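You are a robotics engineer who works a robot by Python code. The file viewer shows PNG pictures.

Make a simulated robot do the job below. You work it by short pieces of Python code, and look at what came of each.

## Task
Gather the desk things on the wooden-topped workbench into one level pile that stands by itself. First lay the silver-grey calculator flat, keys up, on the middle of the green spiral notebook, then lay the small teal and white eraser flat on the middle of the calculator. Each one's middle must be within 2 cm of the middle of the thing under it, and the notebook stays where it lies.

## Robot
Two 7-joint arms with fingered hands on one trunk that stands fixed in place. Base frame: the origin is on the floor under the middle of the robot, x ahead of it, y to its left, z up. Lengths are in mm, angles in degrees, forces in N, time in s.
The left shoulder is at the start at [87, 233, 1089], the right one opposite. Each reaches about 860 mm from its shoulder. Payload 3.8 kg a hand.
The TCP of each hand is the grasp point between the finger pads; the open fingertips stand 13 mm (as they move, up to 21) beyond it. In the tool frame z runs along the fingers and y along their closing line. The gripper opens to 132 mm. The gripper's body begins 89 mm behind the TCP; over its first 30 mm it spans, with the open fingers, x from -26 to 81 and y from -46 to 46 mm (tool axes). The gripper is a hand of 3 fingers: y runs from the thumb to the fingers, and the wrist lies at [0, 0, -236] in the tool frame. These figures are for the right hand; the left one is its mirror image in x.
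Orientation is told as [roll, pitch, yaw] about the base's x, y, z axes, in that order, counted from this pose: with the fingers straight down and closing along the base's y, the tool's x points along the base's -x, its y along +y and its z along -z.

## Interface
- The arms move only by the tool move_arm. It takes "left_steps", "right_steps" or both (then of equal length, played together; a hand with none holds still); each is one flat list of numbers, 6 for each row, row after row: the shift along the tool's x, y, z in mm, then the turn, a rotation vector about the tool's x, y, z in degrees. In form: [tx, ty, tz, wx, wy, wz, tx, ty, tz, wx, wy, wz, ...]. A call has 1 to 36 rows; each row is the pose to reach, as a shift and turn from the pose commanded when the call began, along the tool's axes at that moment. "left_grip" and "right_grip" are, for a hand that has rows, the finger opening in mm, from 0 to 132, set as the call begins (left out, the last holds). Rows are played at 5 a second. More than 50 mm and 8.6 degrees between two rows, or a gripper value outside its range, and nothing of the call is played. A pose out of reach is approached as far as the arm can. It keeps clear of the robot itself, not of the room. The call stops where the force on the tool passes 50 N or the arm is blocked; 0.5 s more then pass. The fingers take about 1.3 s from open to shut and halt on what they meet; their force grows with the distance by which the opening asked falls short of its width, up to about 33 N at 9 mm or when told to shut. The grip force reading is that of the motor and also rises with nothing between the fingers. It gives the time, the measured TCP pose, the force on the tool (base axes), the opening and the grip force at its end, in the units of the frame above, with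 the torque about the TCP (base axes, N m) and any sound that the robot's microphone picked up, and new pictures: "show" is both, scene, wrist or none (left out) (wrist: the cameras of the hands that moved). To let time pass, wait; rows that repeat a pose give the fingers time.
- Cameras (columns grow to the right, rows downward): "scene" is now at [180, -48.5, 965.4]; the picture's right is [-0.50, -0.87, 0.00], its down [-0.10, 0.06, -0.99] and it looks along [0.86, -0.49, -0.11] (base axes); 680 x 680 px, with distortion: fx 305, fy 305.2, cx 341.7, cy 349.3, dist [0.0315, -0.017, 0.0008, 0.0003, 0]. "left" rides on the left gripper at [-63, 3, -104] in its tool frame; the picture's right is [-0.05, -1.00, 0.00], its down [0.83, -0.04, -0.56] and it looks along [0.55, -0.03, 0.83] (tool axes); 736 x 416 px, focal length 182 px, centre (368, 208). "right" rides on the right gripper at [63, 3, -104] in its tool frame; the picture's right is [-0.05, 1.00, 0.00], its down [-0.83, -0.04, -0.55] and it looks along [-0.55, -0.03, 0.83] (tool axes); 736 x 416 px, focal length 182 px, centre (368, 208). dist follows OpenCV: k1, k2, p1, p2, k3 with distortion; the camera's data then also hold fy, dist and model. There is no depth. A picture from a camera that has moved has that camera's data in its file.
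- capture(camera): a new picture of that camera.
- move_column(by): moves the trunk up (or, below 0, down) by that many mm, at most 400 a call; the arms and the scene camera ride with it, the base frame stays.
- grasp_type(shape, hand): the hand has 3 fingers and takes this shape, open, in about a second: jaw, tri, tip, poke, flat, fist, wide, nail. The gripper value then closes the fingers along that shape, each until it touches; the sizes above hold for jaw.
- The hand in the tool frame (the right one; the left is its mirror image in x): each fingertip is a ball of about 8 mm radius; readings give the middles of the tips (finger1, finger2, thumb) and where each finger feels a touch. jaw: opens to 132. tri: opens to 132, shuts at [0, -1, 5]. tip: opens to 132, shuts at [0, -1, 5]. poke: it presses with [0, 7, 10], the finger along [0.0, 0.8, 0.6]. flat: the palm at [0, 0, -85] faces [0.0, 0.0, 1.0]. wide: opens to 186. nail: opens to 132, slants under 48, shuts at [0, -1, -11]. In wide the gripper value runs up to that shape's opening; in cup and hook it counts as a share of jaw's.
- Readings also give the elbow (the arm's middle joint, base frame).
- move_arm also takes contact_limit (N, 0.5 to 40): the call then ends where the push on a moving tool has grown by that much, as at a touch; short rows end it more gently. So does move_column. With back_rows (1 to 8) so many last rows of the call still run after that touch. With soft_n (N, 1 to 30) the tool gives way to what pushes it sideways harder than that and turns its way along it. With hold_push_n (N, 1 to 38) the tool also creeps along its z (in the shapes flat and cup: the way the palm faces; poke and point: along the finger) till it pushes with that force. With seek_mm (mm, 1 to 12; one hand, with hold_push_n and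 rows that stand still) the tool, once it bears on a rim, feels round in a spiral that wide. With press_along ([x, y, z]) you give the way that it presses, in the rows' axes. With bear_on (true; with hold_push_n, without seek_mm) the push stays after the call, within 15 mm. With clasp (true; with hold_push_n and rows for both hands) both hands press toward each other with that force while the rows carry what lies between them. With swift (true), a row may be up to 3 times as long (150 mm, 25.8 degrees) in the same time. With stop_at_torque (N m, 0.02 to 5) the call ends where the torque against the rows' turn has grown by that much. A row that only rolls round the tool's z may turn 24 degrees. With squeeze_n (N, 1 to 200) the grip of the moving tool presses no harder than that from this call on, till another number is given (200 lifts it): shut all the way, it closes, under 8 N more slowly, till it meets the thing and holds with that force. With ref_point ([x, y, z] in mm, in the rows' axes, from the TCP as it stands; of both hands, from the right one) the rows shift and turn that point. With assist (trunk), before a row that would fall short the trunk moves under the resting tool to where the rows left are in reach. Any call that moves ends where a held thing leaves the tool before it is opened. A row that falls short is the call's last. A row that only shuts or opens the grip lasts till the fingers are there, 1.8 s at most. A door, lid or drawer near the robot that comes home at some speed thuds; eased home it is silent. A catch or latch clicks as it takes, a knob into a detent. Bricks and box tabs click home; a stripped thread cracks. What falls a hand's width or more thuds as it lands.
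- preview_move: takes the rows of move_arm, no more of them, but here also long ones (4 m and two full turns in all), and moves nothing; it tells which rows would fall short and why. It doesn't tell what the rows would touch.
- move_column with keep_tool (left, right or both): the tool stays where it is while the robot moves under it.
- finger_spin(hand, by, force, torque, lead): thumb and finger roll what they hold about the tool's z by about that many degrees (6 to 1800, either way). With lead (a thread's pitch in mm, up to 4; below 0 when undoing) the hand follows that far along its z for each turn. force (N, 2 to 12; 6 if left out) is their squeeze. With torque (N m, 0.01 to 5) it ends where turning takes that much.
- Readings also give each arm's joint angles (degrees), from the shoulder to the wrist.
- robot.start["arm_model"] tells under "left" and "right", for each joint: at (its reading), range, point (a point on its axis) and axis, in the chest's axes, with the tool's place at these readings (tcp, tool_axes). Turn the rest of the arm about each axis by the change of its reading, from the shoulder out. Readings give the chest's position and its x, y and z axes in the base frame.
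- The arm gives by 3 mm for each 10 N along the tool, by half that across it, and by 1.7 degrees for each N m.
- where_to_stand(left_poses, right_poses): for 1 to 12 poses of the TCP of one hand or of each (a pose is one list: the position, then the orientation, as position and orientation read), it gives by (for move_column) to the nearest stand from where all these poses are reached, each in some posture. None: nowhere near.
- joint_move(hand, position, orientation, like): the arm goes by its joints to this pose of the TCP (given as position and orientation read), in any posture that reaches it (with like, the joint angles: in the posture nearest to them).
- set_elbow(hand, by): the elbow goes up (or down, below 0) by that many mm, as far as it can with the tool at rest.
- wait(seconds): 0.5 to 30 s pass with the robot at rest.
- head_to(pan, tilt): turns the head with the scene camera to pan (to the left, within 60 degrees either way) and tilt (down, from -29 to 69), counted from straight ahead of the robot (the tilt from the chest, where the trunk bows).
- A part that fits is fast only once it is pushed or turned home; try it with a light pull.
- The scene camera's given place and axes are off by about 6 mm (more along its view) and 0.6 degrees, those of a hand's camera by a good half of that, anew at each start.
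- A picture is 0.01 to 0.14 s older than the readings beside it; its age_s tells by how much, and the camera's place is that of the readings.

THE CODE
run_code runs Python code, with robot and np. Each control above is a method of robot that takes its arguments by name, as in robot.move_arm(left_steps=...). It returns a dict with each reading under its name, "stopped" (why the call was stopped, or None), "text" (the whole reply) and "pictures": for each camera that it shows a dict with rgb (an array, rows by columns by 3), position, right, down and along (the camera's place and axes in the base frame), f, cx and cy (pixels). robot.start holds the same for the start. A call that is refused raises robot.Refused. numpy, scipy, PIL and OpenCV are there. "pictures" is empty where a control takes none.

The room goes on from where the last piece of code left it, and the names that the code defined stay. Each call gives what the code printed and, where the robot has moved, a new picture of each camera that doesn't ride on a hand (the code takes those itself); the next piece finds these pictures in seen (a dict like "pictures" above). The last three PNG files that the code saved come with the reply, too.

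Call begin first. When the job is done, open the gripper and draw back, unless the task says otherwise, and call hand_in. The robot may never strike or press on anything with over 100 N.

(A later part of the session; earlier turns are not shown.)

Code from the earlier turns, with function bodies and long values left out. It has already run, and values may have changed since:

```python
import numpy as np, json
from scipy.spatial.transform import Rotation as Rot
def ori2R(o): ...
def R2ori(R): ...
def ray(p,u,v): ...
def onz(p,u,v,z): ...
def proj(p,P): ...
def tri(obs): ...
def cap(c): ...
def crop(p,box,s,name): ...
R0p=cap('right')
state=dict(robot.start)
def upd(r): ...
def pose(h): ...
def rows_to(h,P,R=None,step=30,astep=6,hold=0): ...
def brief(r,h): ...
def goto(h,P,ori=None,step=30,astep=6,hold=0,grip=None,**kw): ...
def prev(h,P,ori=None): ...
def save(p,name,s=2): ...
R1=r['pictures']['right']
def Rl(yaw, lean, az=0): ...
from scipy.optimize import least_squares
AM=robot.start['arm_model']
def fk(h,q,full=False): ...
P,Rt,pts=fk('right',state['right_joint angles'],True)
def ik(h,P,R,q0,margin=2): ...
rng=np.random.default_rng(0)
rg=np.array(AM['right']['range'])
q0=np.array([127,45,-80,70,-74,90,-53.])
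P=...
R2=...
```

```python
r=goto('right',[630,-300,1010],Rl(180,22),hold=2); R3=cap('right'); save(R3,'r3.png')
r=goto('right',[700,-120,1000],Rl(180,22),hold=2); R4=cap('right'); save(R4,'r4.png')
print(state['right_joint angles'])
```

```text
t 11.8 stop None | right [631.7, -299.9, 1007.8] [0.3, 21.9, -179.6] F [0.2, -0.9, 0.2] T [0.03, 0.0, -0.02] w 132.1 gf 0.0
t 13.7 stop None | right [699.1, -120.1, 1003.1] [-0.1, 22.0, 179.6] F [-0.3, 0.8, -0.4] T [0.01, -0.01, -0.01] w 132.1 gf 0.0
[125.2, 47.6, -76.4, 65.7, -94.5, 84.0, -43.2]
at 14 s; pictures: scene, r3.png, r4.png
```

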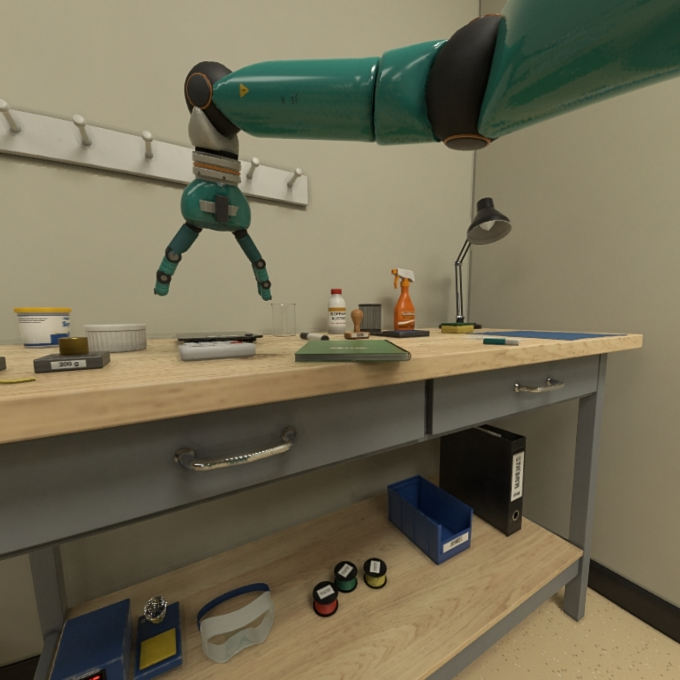

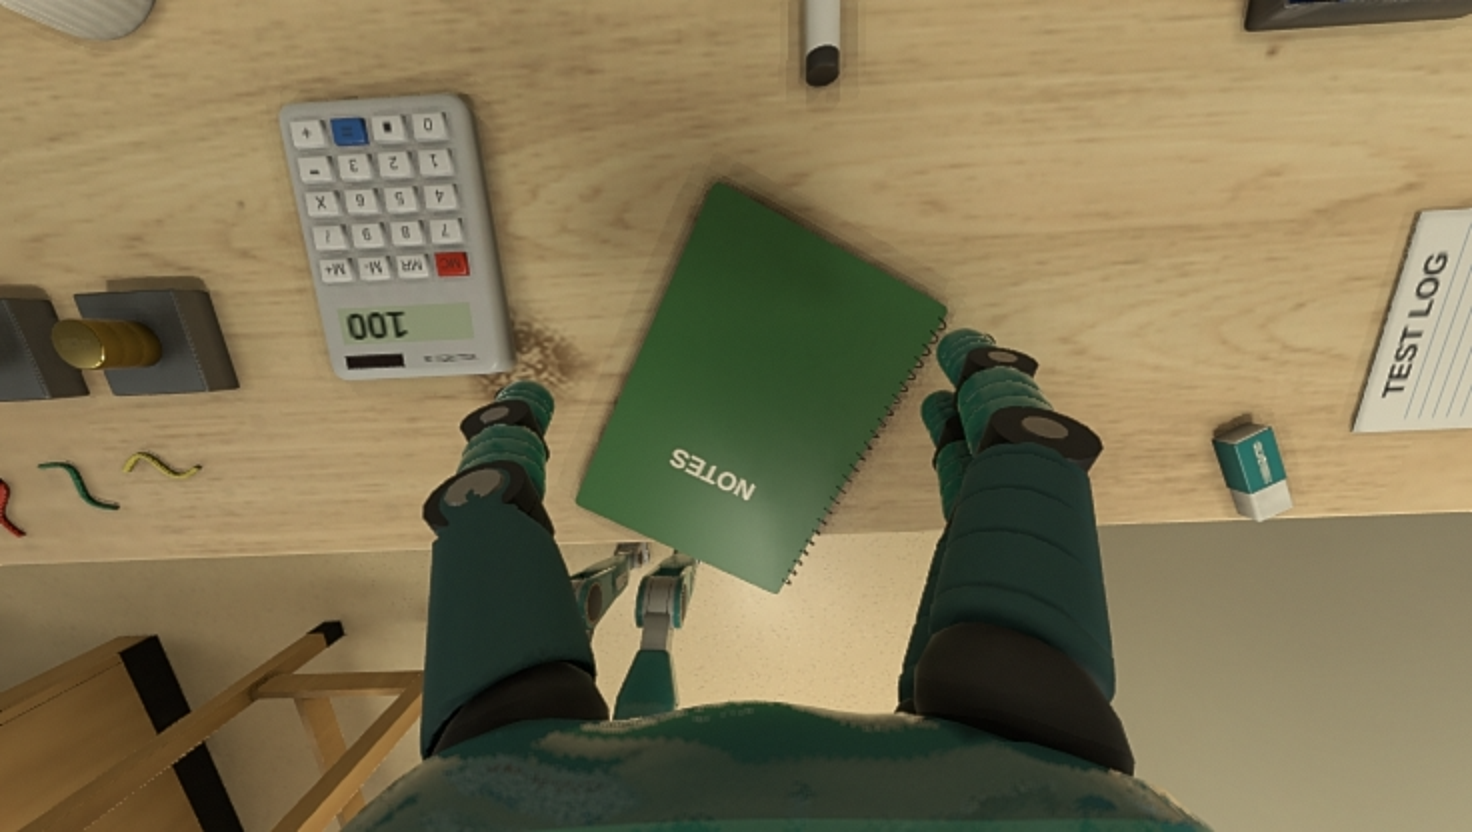

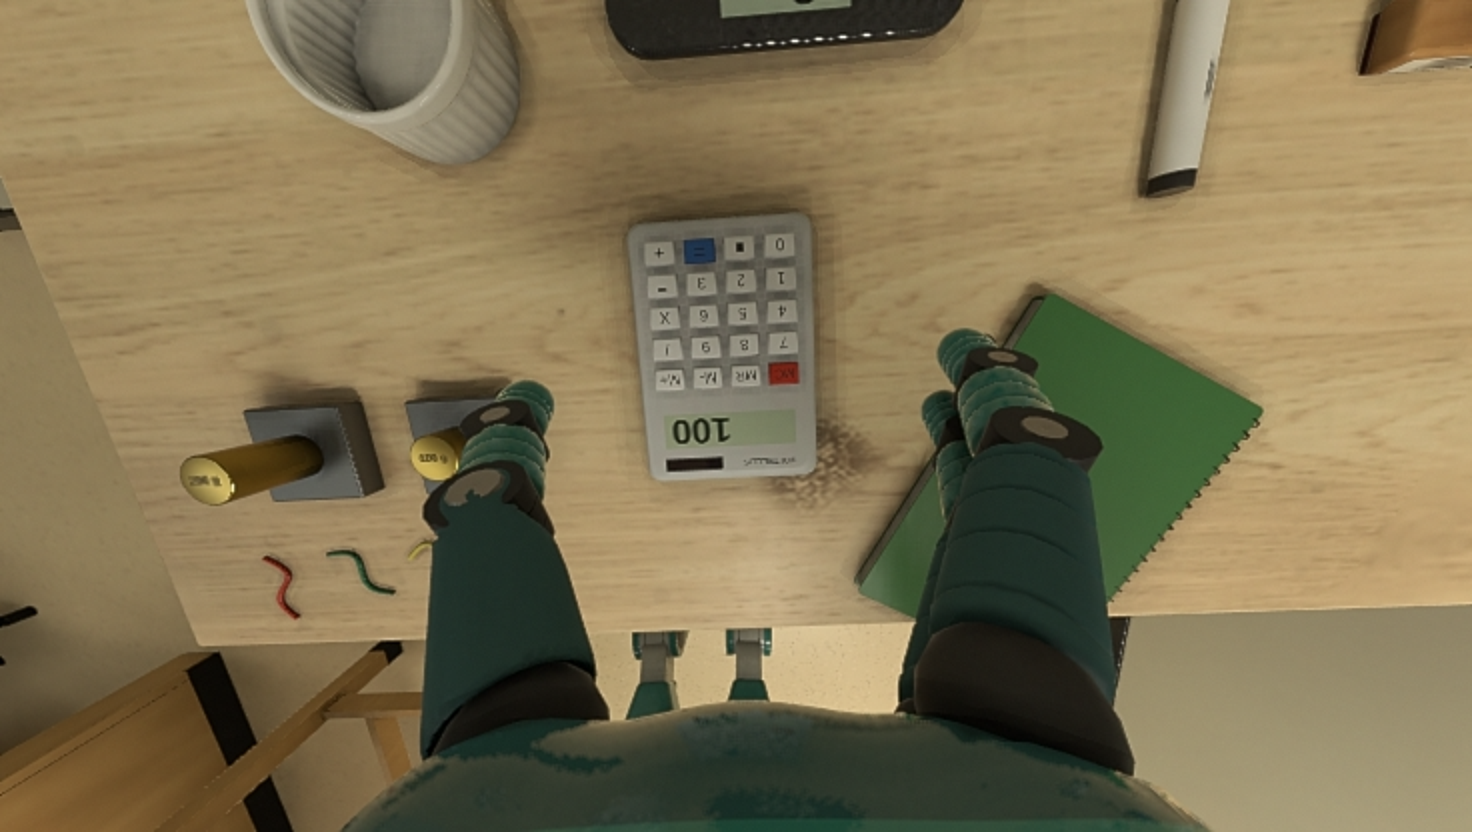

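```python
def T(*o): 
    X,e=tri([(p,u/2,v/2) for p,u,v in o]); return X.round(1),e
print('nb A',T((R2,769,78),(R3,717,181),(R4,1049,292),(R1,779,462),(R0p,771,552)))
print('nb B',T((R2,923,168),(R3,947,308),(R4,1264,409),(R1,657,413),(R0p,682,524)))
print('nb C',T((R2,805,389),(R3,778,594),(R1,750,209),(R0p,748,420)))
print('nb D',T((R2,665,317),(R3,575,501),(R4,859,591),(R1,902,297),(R0p,847,462)))
print('red',T((R2,590,137),(R3,451,264),(R4,784,373)))
print('blue',T((R2,525,43),(R3,348,131),(R4,699,251)))
print('solar',T((R2,535,208),(R3,374,361),(R4,694,464)))
print('knot table',T((R2,1211,264),(R3,1353,431)))
print('wire',T((R2,338,331),(R3,119,506),(R4,395,591),(R1,1276,280)))
for z in (910,915):
  print(z,[onz(R4,u/2,v/2,z).round(1) for u,v in [(627,224),(812,211),(816,474),(650,481)]])
  print(z,[onz(R3,u/2,v/2,z).round(1) for u,v in [(577,501),(717,181),(947,308),(778,594)]])
crop(R4,(300,95,425,250),7,'c.png')
S1=seen['scene']; crop(S1,(160,320,280,375),10,'s.png')
```

```text
nb A (array([ 736.8, -291.9,  907. ]), [1.2, 1.9, 1.2, 1.5, 3.1])
nb B (array([ 664.6, -420.7,  906.9]), [2.1, 2.0, 1.8, 2.1, 2.9])
nb C (array([ 482.2, -318.9,  908.2]), [1.8, 2.8, 3.0, 2.5])
nb D (array([ 554.7, -190.9,  908.5]), [1.8, 0.4, 1.2, 2.7, 3.1])
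red (array([ 700.4, -145. ,  916.6]), [0.5, 0.4, 0.2])
blue (array([ 768.1, -101.9,  913.7]), [0.5, 0.3, 0.5])
solar (array([650. , -90.8, 918.7]), [0.7, 0.5, 0.5])
knot table (array([ 578.9, -686.5,  898.3]), [0.4, 0.4])
wire (array([559.3, 131.7, 900.9]), [0.1, 0.9, 0.4, 0.6])
910 [array([784.4, -63.4, 910. ]), array([ 784.6, -162.8,  910. ]), array([ 636.8, -163.4,  910. ]), array([637. , -60.6, 910. ])]
910 [array([ 554.9, -193.2,  910. ]), array([ 736.4, -293.8,  910. ]), array([ 664.9, -421.2,  910. ]), array([ 482.4, -321.5,  910. ])]
915 [array([782.9, -64.8, 915. ]), array([ 783.1, -161.9,  915. ]), array([ 638.8, -162.5,  915. ]), array([638.9, -62.1, 915. ])]
915 [array([ 557.2, -195.7,  915. ]), array([ 734.4, -294. ,  915. ]), array([ 664.6, -418.5,  915. ]), array([ 486.3, -321.1,  915. ])]
at 14 s; pictures: c.png, s.png
```

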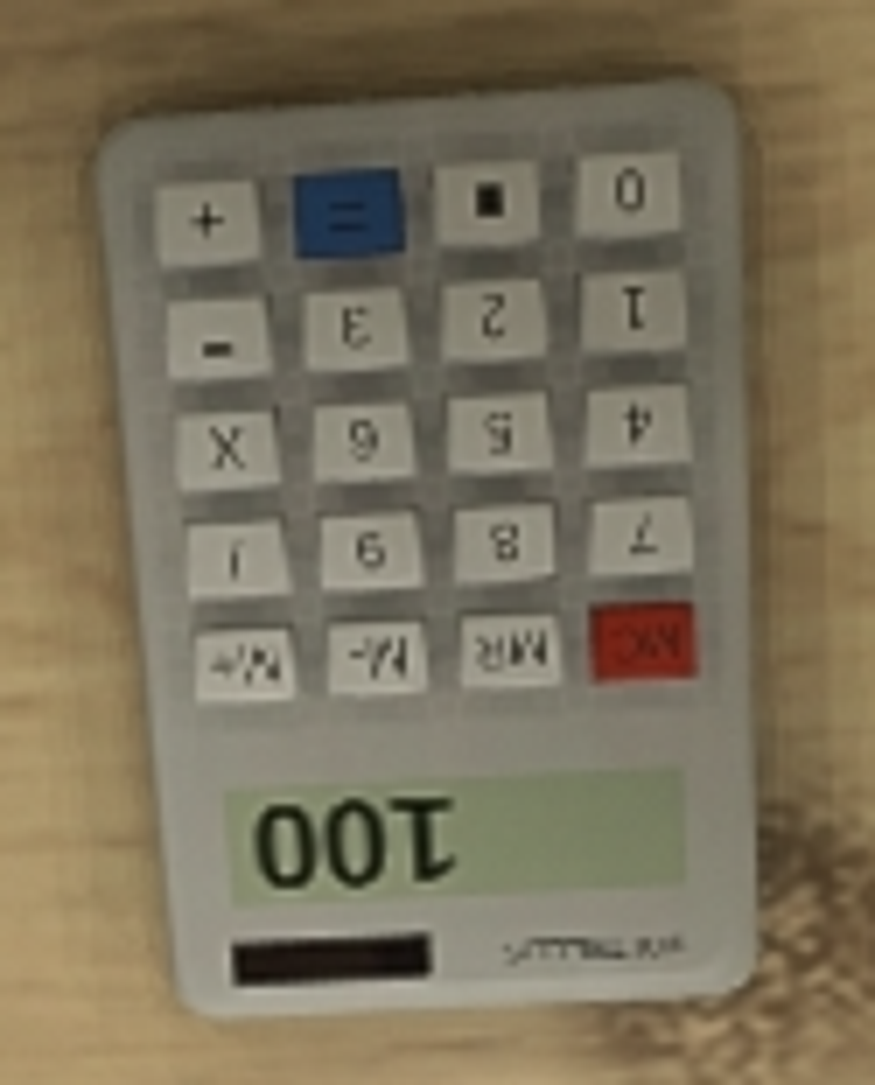

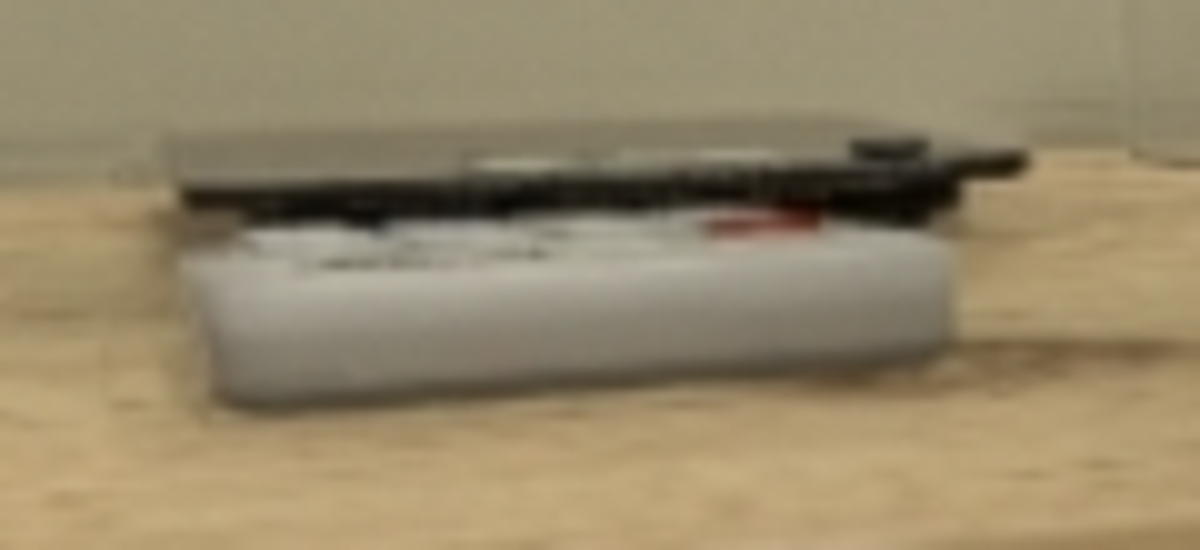

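```python
NB=np.array([609.6,-305.6])
prev('right',[702,-112.5,960],R2ori(Rl(180,5)))
r=goto('right',[700,-112.5,965],Rl(180,6),hold=1)
print(state['right_joint angles'])
for g in (120,110,100,92,118):
    r=upd(robot.move_arm(right_steps=[0]*6*3,right_grip=g)); print(g,r['right_width'],r['right_fingertips'],r['right_position'])
R5=cap('right'); save(R5,'r.png')
```

```text
every row is in reach
right fingertips at the last pose, as now bent (base frame): [[715.0, -187.0, 957.0], [691.0, -187.0, 954.0], [703.0, -38.0, 957.0]]
t 14.9 stop None | right [698.6, -113.4, 963.4] [-0.3, 6.3, 179.9] F [-0.4, -0.2, 0.8] T [0.0, -0.01, 0.01] w 132.1 gf 0.2
[124.8, 33.2, -76.4, 35.6, -87.0, 93.5, -60.1]
120 118.5 [[12.6, 67.3, 5.6], [-12.3, 66.7, 4.8], [0.5, -69.5, 4.2]] [699.0, -113.3, 963.5]
110 109.1 [[12.3, 61.7, 6.2], [-12.1, 62.5, 5.3], [0.6, -63.8, 3.7]] [699.0, -113.3, 963.5]
100 96.0 [[12.0, 56.0, 6.3], [-12.4, 55.8, 5.5], [0.1, -56.5, 4.5]] [699.0, -113.3, 963.5]
92 90.5 [[12.5, 53.6, 5.8], [-11.8, 53.8, 6.2], [-0.1, -55.0, 4.6]] [699.0, -113.3, 963.4]
118 116.5 [[12.2, 66.0, 5.6], [-11.7, 66.3, 5.9], [0.8, -68.1, 4.4]] [699.0, -113.3, 963.5]
at 22 s; pictures: scene, r.png
```

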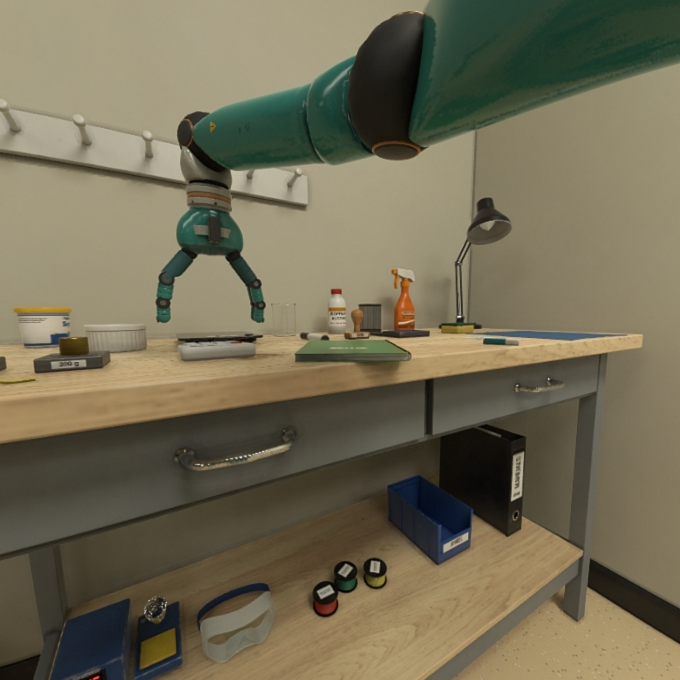

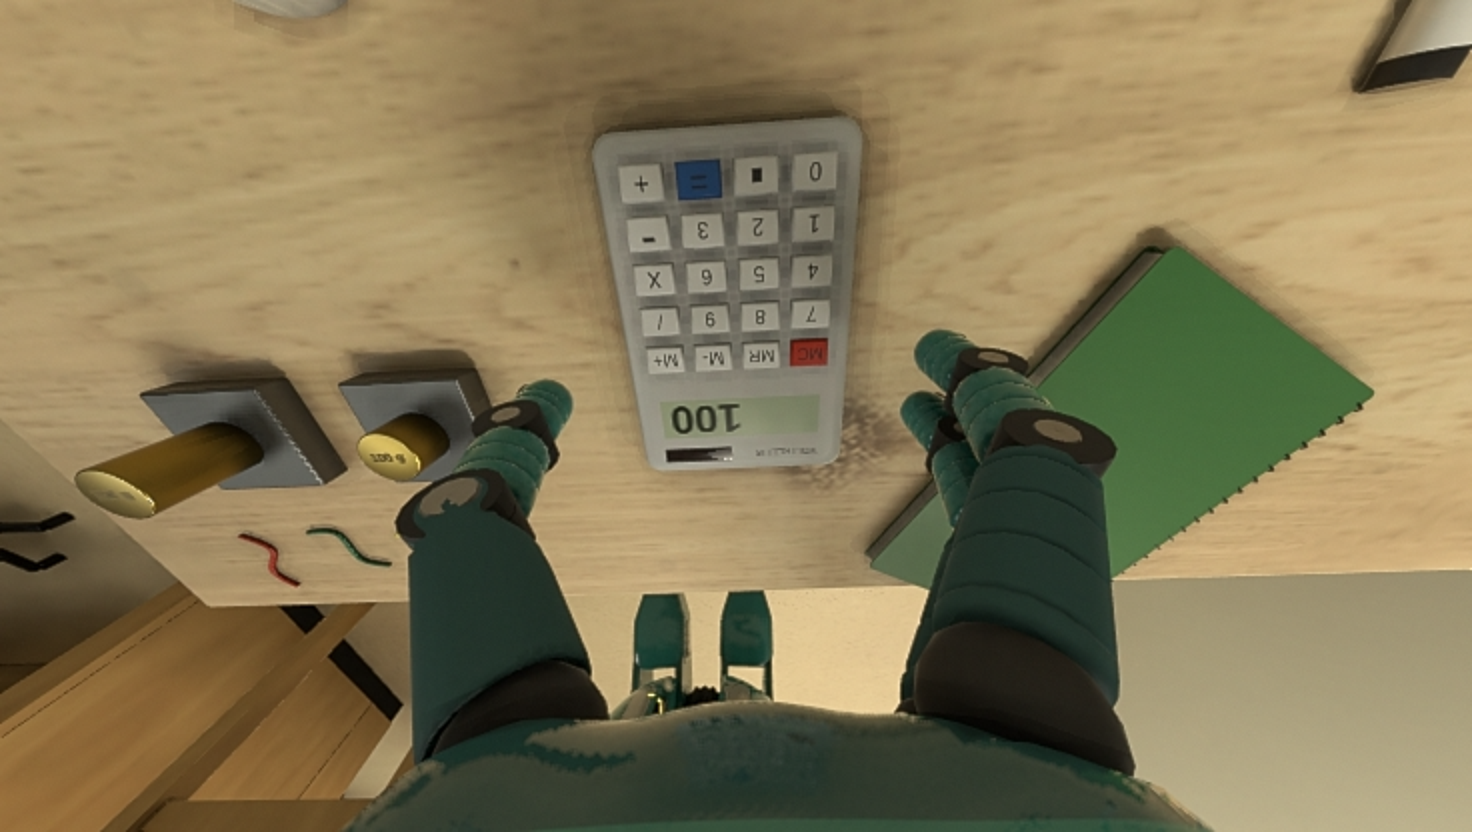

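```python
print('red',T((R3,451,264),(R4,784,373),(R5,809,352)))
print('blue',T((R3,348,131),(R4,699,251),(R5,698,180)))
print([onz(R5,u/2,v/2,z).round(1) for u,v,z in [(591,134,909),(862,115,909),(838,463,918),(649,470,918)]])
r=goto('right',[703,-112.5,932],Rl(180,4.5),step=15,hold=1,grip=122)
print(state['right_joint angles'])
r=goto('right',[703,-112.5,908],Rl(180,4.5),step=2,contact_limit=3)
print(r['text'])
R6=cap('right'); save(R6,'r.png')
```

```text
red (array([ 700. , -145.5,  916.9]), [0.1, 0.6, 0.6])
blue (array([ 767.6, -102.2,  913.8]), [0.4, 0.6, 0.5])
[array([784.2, -64.2, 909. ]), array([ 784.3, -162.9,  909. ]), array([ 639.9, -163.1,  918. ]), array([639.8, -64.3, 918. ])]
t 23.4 stop None | right [704.7, -112.1, 933.5] [0.2, 4.3, -179.7] F [0.5, 0.7, -0.3] T [0.01, 0.04, -0.01] w 121.9 gf 0.1
[123.1, 28.0, -77.1, 26.2, -87.2, 92.9, -65.4]
t 26.5 stop stopped in row 13 (right hand): the force on the tool changed by as much as was asked; the commanded pose now lies on the row's line, as far along as the tool got | right [703.5, -112.7, 914.0] [0.3, 4.3, 179.9] F [-0.2, 0.0, 1.6] T [-0.06, 0.01, -0.05] w 122.5 gf 0.0
   right_touch [None, [-13.1, 69.6, 13.4], None]
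t: 26.5
left_position: [399.4, 198.1, 1117.0]
left_orientation: [0.1, 0.0, 0.1]
left_ft_force: [0.4, -0.3, 0.2]
left_wrist_torque: [-0.02, 0.03, 0.0]
left_width: 132.0
left_gripper_force: 0.2
left_shape: jaw
left_fingertips: [[-12.0, 74.5, 5.2], [12.3, 73.9, 5.5], [0.2, -74.6, 3.8]]
left_joint angles: [138.6, 78.3, -68.1, 108.7, -55.1, 110.1, -20.5]
left_elbow: [283.4, 446.0, 1236.8]
right_position: [703.5, -112.7, 914.0]
right_orientation: [0.3, 4.3, 179.9]
right_ft_force: [-0.2, 0.0, 1.6]
right_wrist_torque: [-0.06, 0.01, -0.05]
right_width: 122.5
right_gripper_force: 0.0
right_shape: jaw
right_fingertips: [[11.9, 69.0, 6.8], [-11.7, 69.4, 5.0], [0.2, -70.1, 3.8]]
right_touch: [-, [-13.1, 69.6, 13.4], -]
right_joint angles: [121.0, 29.6, -77.3, 30.6, -87.5, 91.0, -62.6]
right_elbow: [407.5, -219.6, 1121.9]
right joints allow a turn about the tool's z of: [230.0, -110.0]
trunk travel left (down, up): [-377.0, 104.0]
chest position: [40.0, 0.6, 1076.9]
chest axes: [[0.8947, -0.0001, -0.4466], [0.0, 1.0, -0.0001], [0.4466, 0.0001, 0.8947]]
head pan, tilt: [-29.7, 6.4]
stopped in row 13 (right hand): the force on the tool changed by as much as was asked; the commanded pose now lies on the row's line, as far along as the tool got
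at 27 s; pictures: scene, r.png
```

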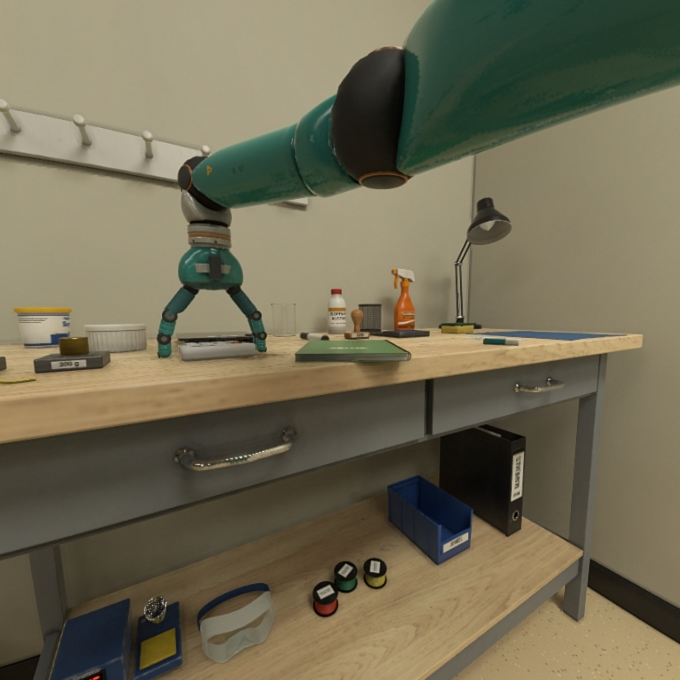

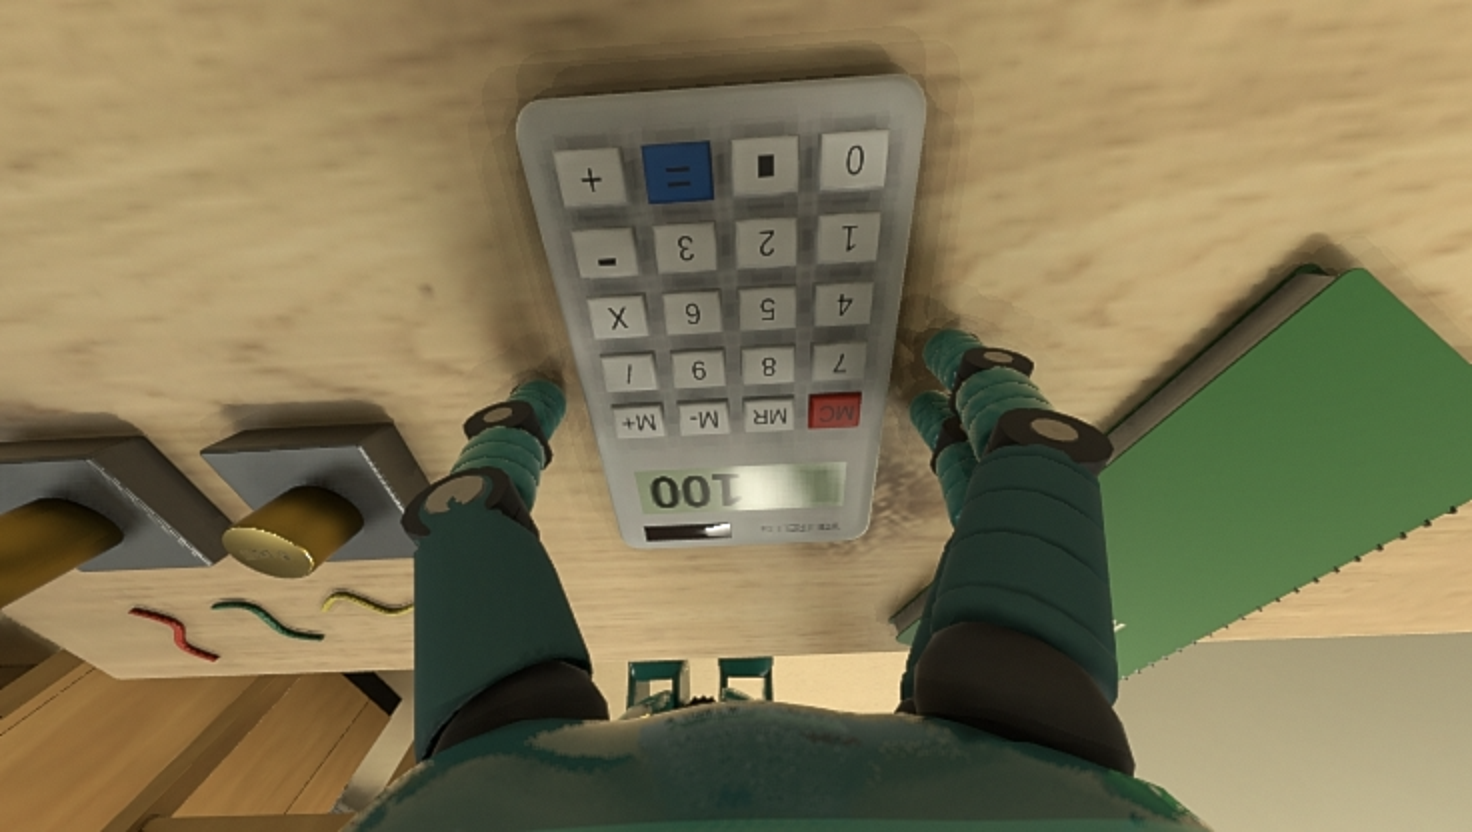

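```python
r=goto('right',[703.8,-113.0,915.2],Rl(180,4.3),hold=1)
r=upd(robot.move_arm(right_steps=[0]*6*2,right_grip=108)); brief(r,'right')
r=upd(robot.move_arm(right_steps=[0]*6*6,right_grip=80,squeeze_n=14)); brief(r,'right'); print(r['right_fingertips'])
R7=cap('right'); save(R7,'r.png')
```

```text
t 27.3 stop None | right [702.3, -113.4, 914.1] [-0.2, 4.6, 179.9] F [0.3, -0.1, -0.3] T [-0.02, 0.01, 0.01] w 122.6 gf 0.1
t 28.8 stop None | right [702.1, -113.2, 914.4] [0.0, 4.6, 179.9] F [0.5, -0.2, 0.5] T [-0.06, -0.02, -0.01] w 105.0 gf 0.1
   right_touch [None, [-16.2, 67.9, 13.1], None]
t 30.6 stop None | right [703.1, -113.8, 915.0] [0.0, 4.6, 179.9] F [0.8, -0.6, 2.7] T [-0.11, 0.04, -0.01] w 95.7 gf 13.9
   right_touch [[11.4, 49.9, 4.9], [-12.8, 54.4, 8.9], [0.0, -50.2, 5.2]]
[[11.4, 55.6, 4.9], [-12.1, 55.8, 5.4], [0.2, -55.7, 5.0]]
at 31 s; pictures: scene, r.png
```

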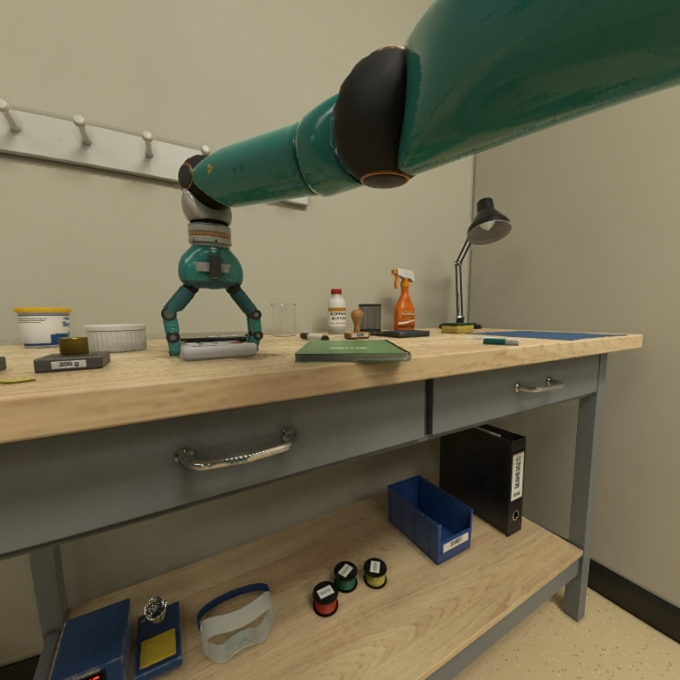

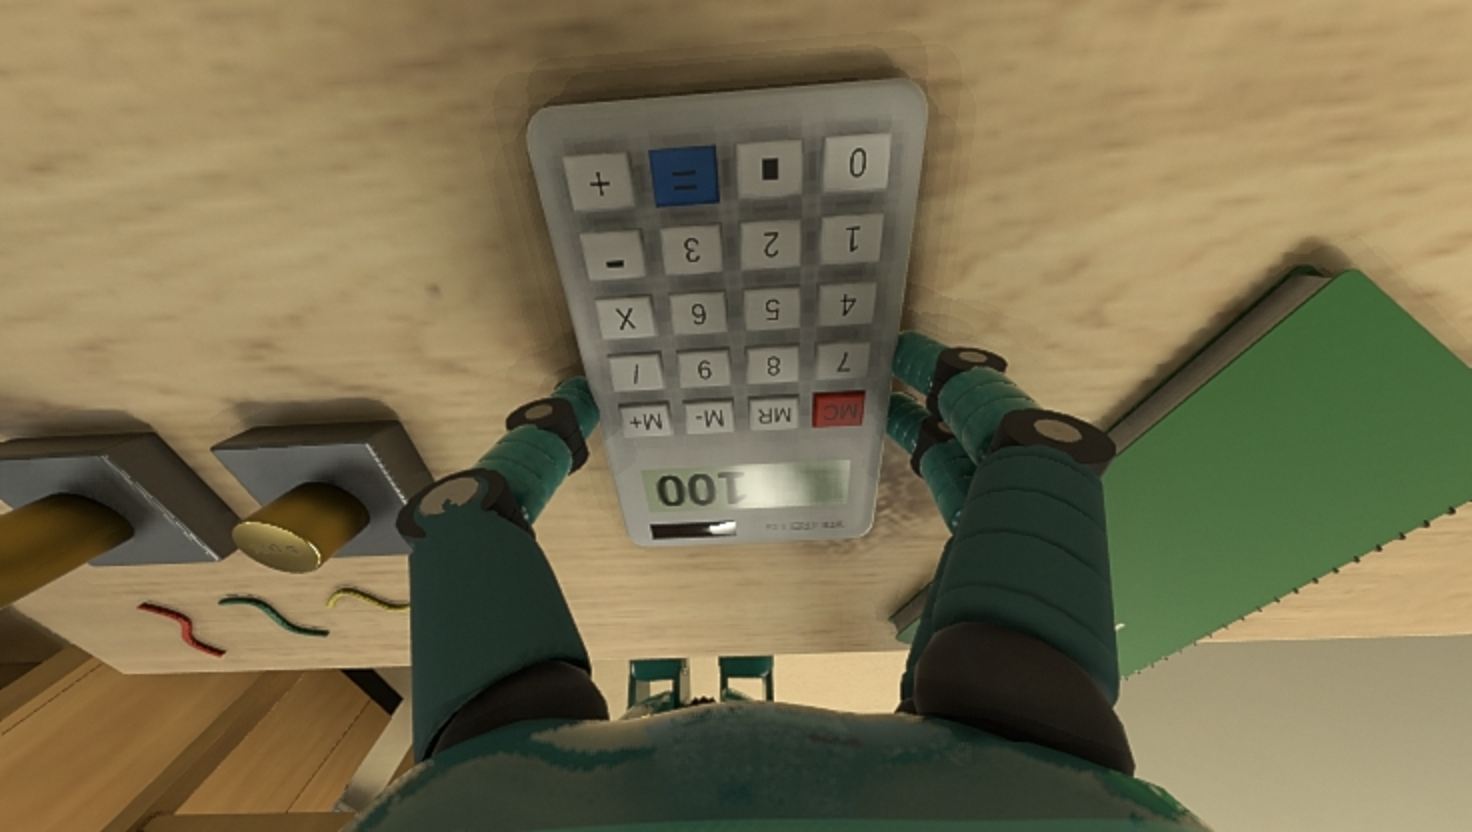

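```python
Pg,Rg=pose('right')
r=goto('right',Pg+[-2,0,16],Rg,step=3,hold=3); print(r['right_fingertips'])
R8=cap('right'); save(R8,'r.png')
S=cap('scene'); crop(S,(140,300,300,380),8,'s.png')
```

```text
t 32.5 stop None | right [702.3, -113.7, 930.6] [-0.2, 4.6, 179.9] F [0.1, -0.3, -1.6] T [0.01, -0.01, 0.02] w 94.9 gf 14.6
   right_touch [[10.3, 50.2, 5.3], [-12.5, 50.1, 6.3], [-0.2, -50.1, 4.0]]
[[11.8, 54.9, 5.7], [-12.1, 55.5, 5.7], [0.2, -55.7, 5.0]]
at 33 s; pictures: scene, r.png, s.png
```

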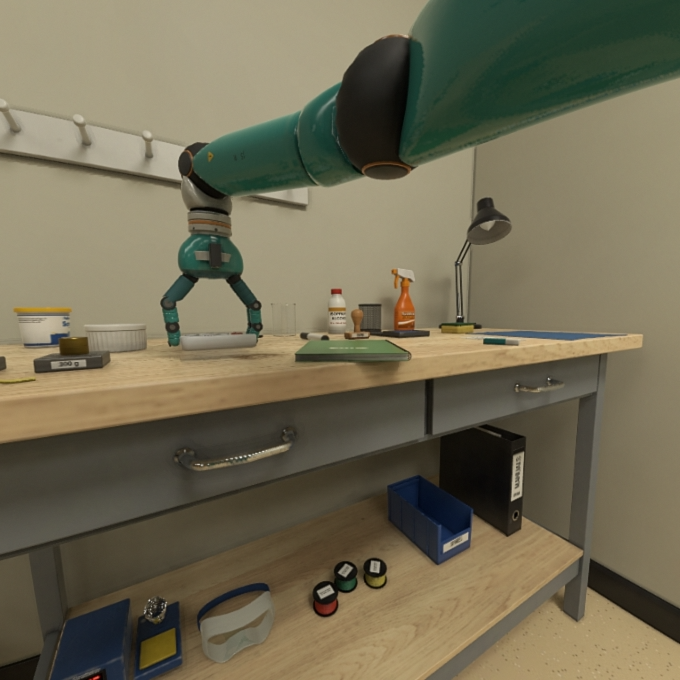

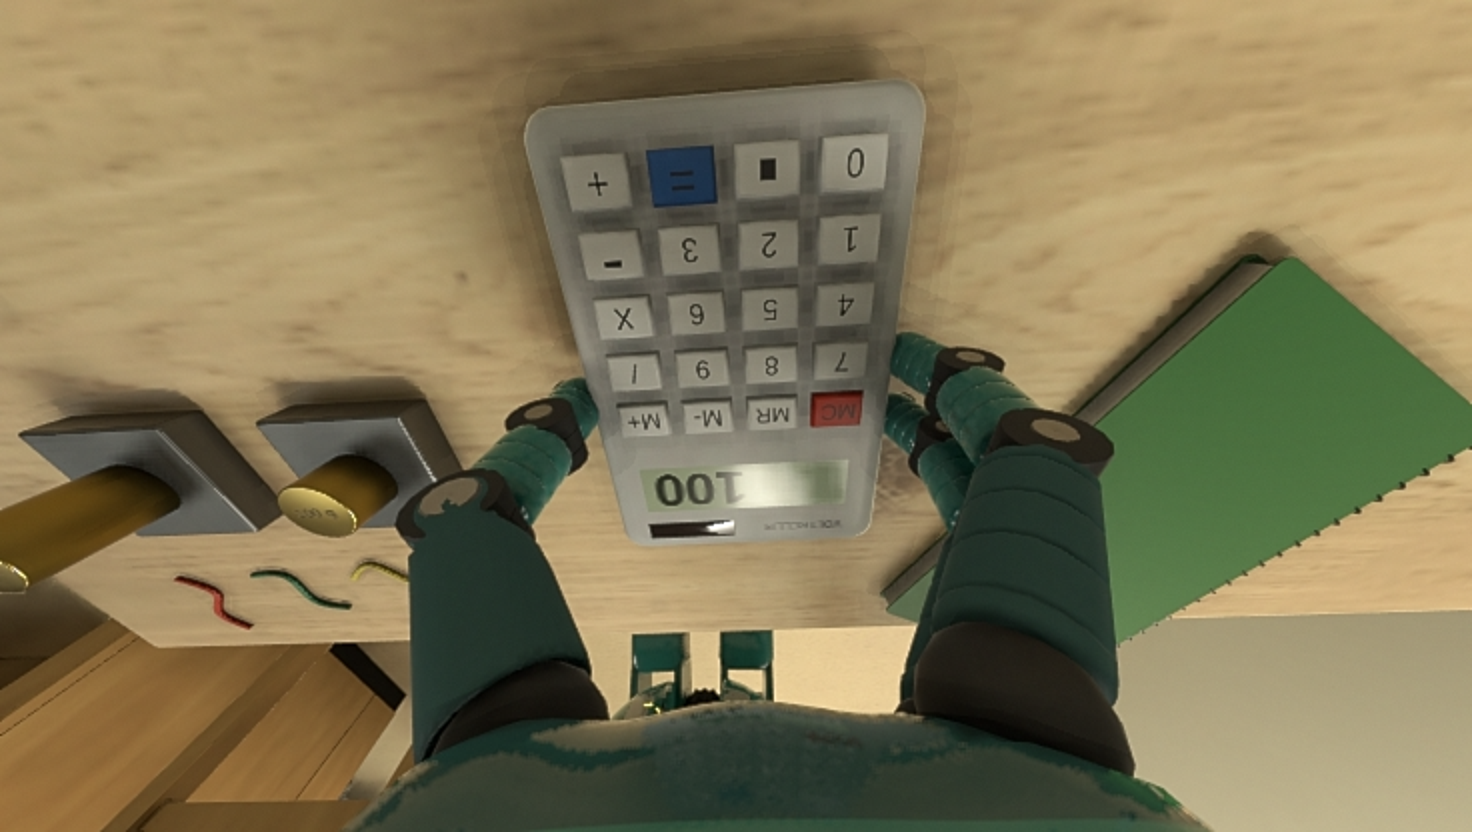

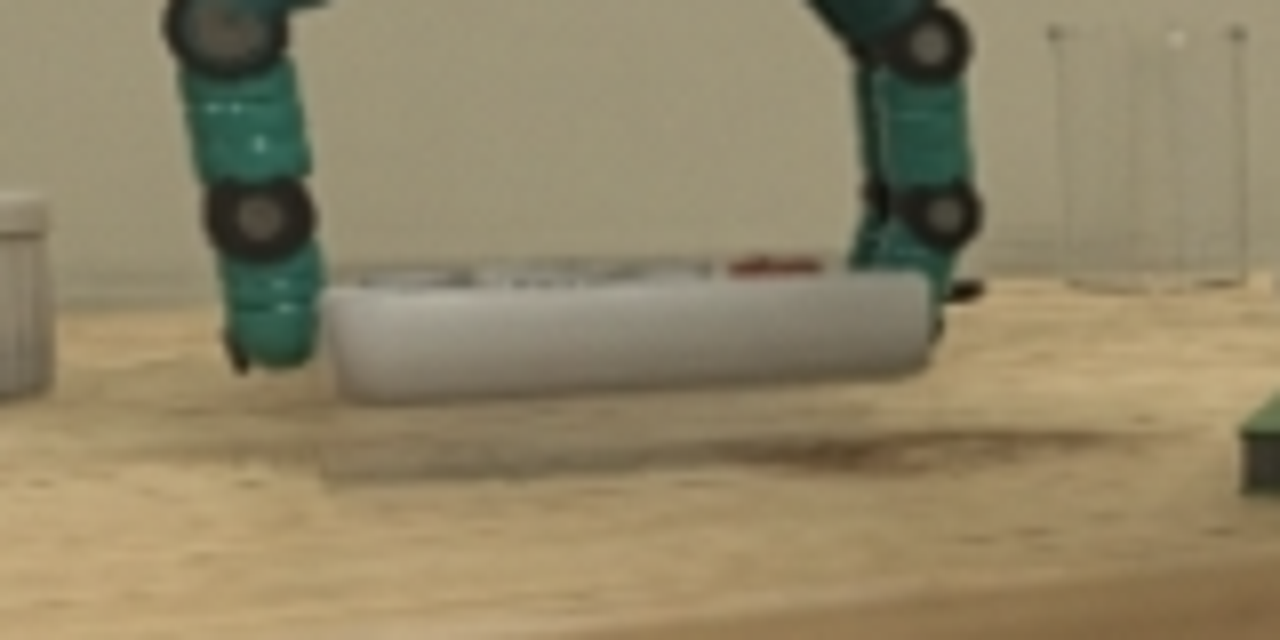

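```python
Rz=lambda a: Rot.from_euler('z',a,degrees=True).as_matrix()
Rp=Rz(-29)@Rg
off=Rz(-29)@np.array([9,0,0.])
Pp=np.r_[NB,0]-off
print(Pp)
r=goto('right',[690,-120,958],Rg,step=8)
prev('right',Pp+[0,0,958],R2ori(Rp))
r=goto('right',Pp+[0,0,955],Rp,step=14,astep=3,hold=2); print(r['right_fingertips'])
R9=cap('right'); save(R9,'r.png')
```

```text
[ 601.72842264 -301.23671342    0.        ]
t 33.7 stop None | right [690.7, -120.0, 958.0] [-0.1, 4.6, 179.9] F [0.0, 0.5, -1.0] T [-0.02, -0.03, 0.0] w 94.9 gf 14.5
   right_touch [[11.4, 50.3, 4.5], [-11.6, 49.9, 5.4], [0.4, -49.7, 2.7]]
every row is in reach
right fingertips at the last pose, as now bent (base frame): [[585.0, -355.0, 954.0], [564.0, -344.0, 951.0], [628.0, -252.0, 953.0]]
t 37.1 stop None | right [600.0, -301.0, 955.6] [0.0, 4.4, 151.2] F [-0.3, -0.8, -1.1] T [0.0, 0.05, 0.02] w 93.7 gf 14.4
   right_touch [[11.0, 48.9, 5.6], [-12.7, 49.2, 5.4], [-0.4, -51.1, 3.3]]
[[11.8, 54.9, 5.7], [-11.8, 54.8, 4.9], [0.2, -55.7, 5.0]]
at 37 s; pictures: scene, r.png
```

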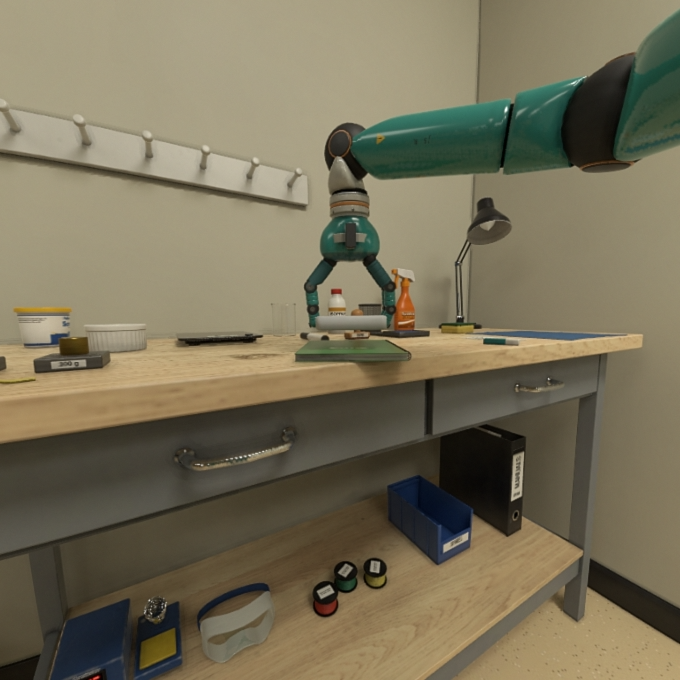

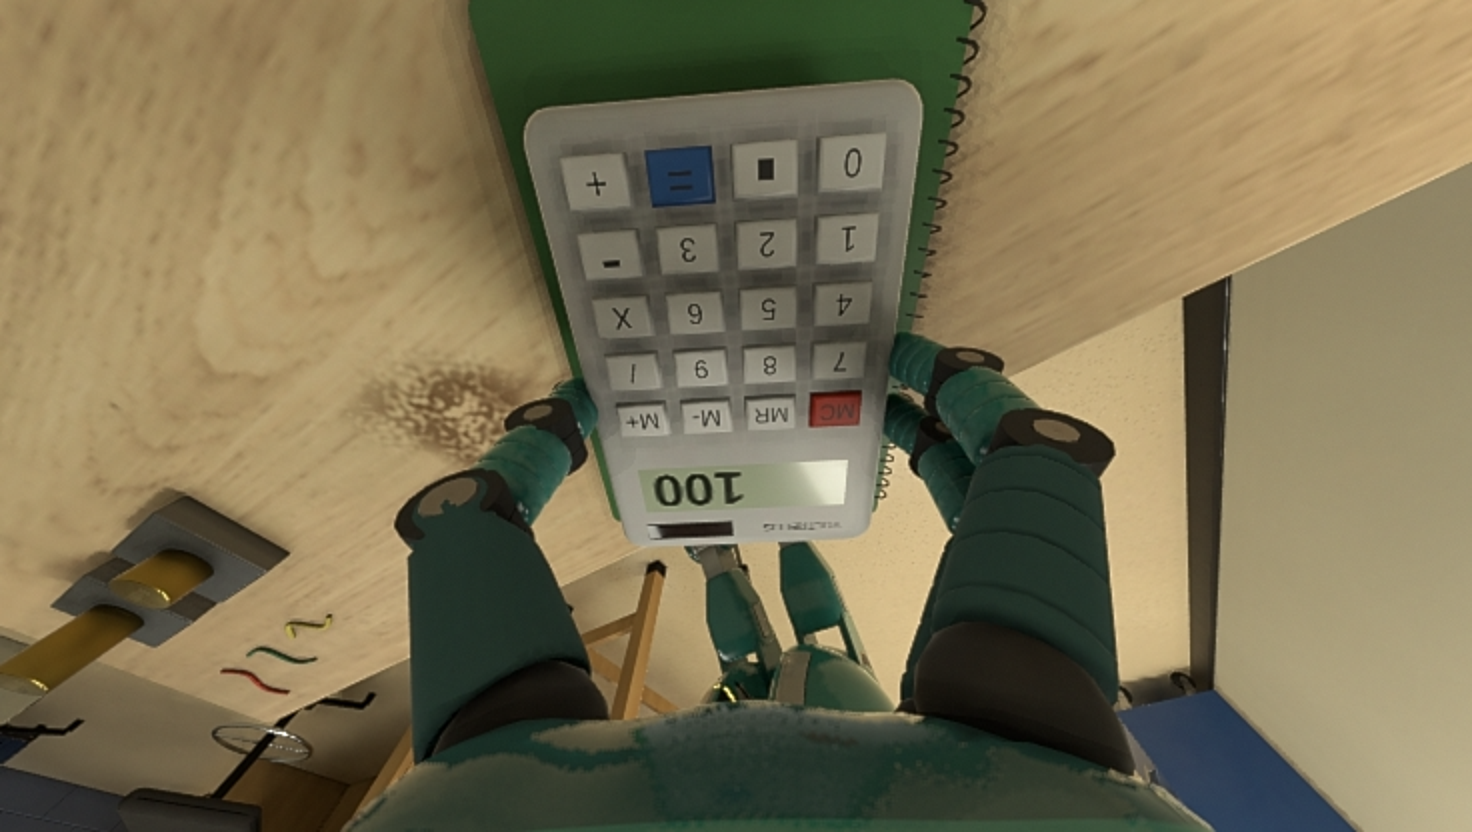

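```python
r=goto('right',Pp+[1,0.5,934],Rp,step=6,hold=2)
r=goto('right',Pp+[1,0.5,918],Rp,step=1,contact_limit=2.5); print(r['right_fingertips'])
R10=cap('right'); save(R10,'r.png')
S=cap('scene'); crop(S,(275,300,435,380),8,'s.png')
```

```text
t 38.4 stop None | right [603.0, -299.8, 934.4] [0.1, 4.8, 150.8] F [-0.6, -0.4, -0.9] T [0.0, -0.02, -0.02] w 93.7 gf 14.1
   right_touch [[10.4, 49.0, 5.3], [-12.3, 48.6, 4.7], [0.2, -50.8, 2.5]]
t 40.5 stop stopped in row 8 (right hand): the force on the tool changed by as much as was asked; the commanded pose now lies on the row's line, as far along as the tool got | right [603.5, -301.3, 927.9] [0.0, 4.8, 150.8] F [-0.1, -0.7, 0.6] T [0.04, -0.05, 0.01] w 93.6 gf 13.8
   right_touch [[11.7, 49.2, 5.6], [-11.4, 49.5, 6.4], [0.5, -51.0, 2.6]]
[[11.8, 54.9, 5.7], [-11.8, 54.8, 4.9], [0.2, -55.7, 5.0]]
at 41 s; pictures: scene, r.png, s.png
```

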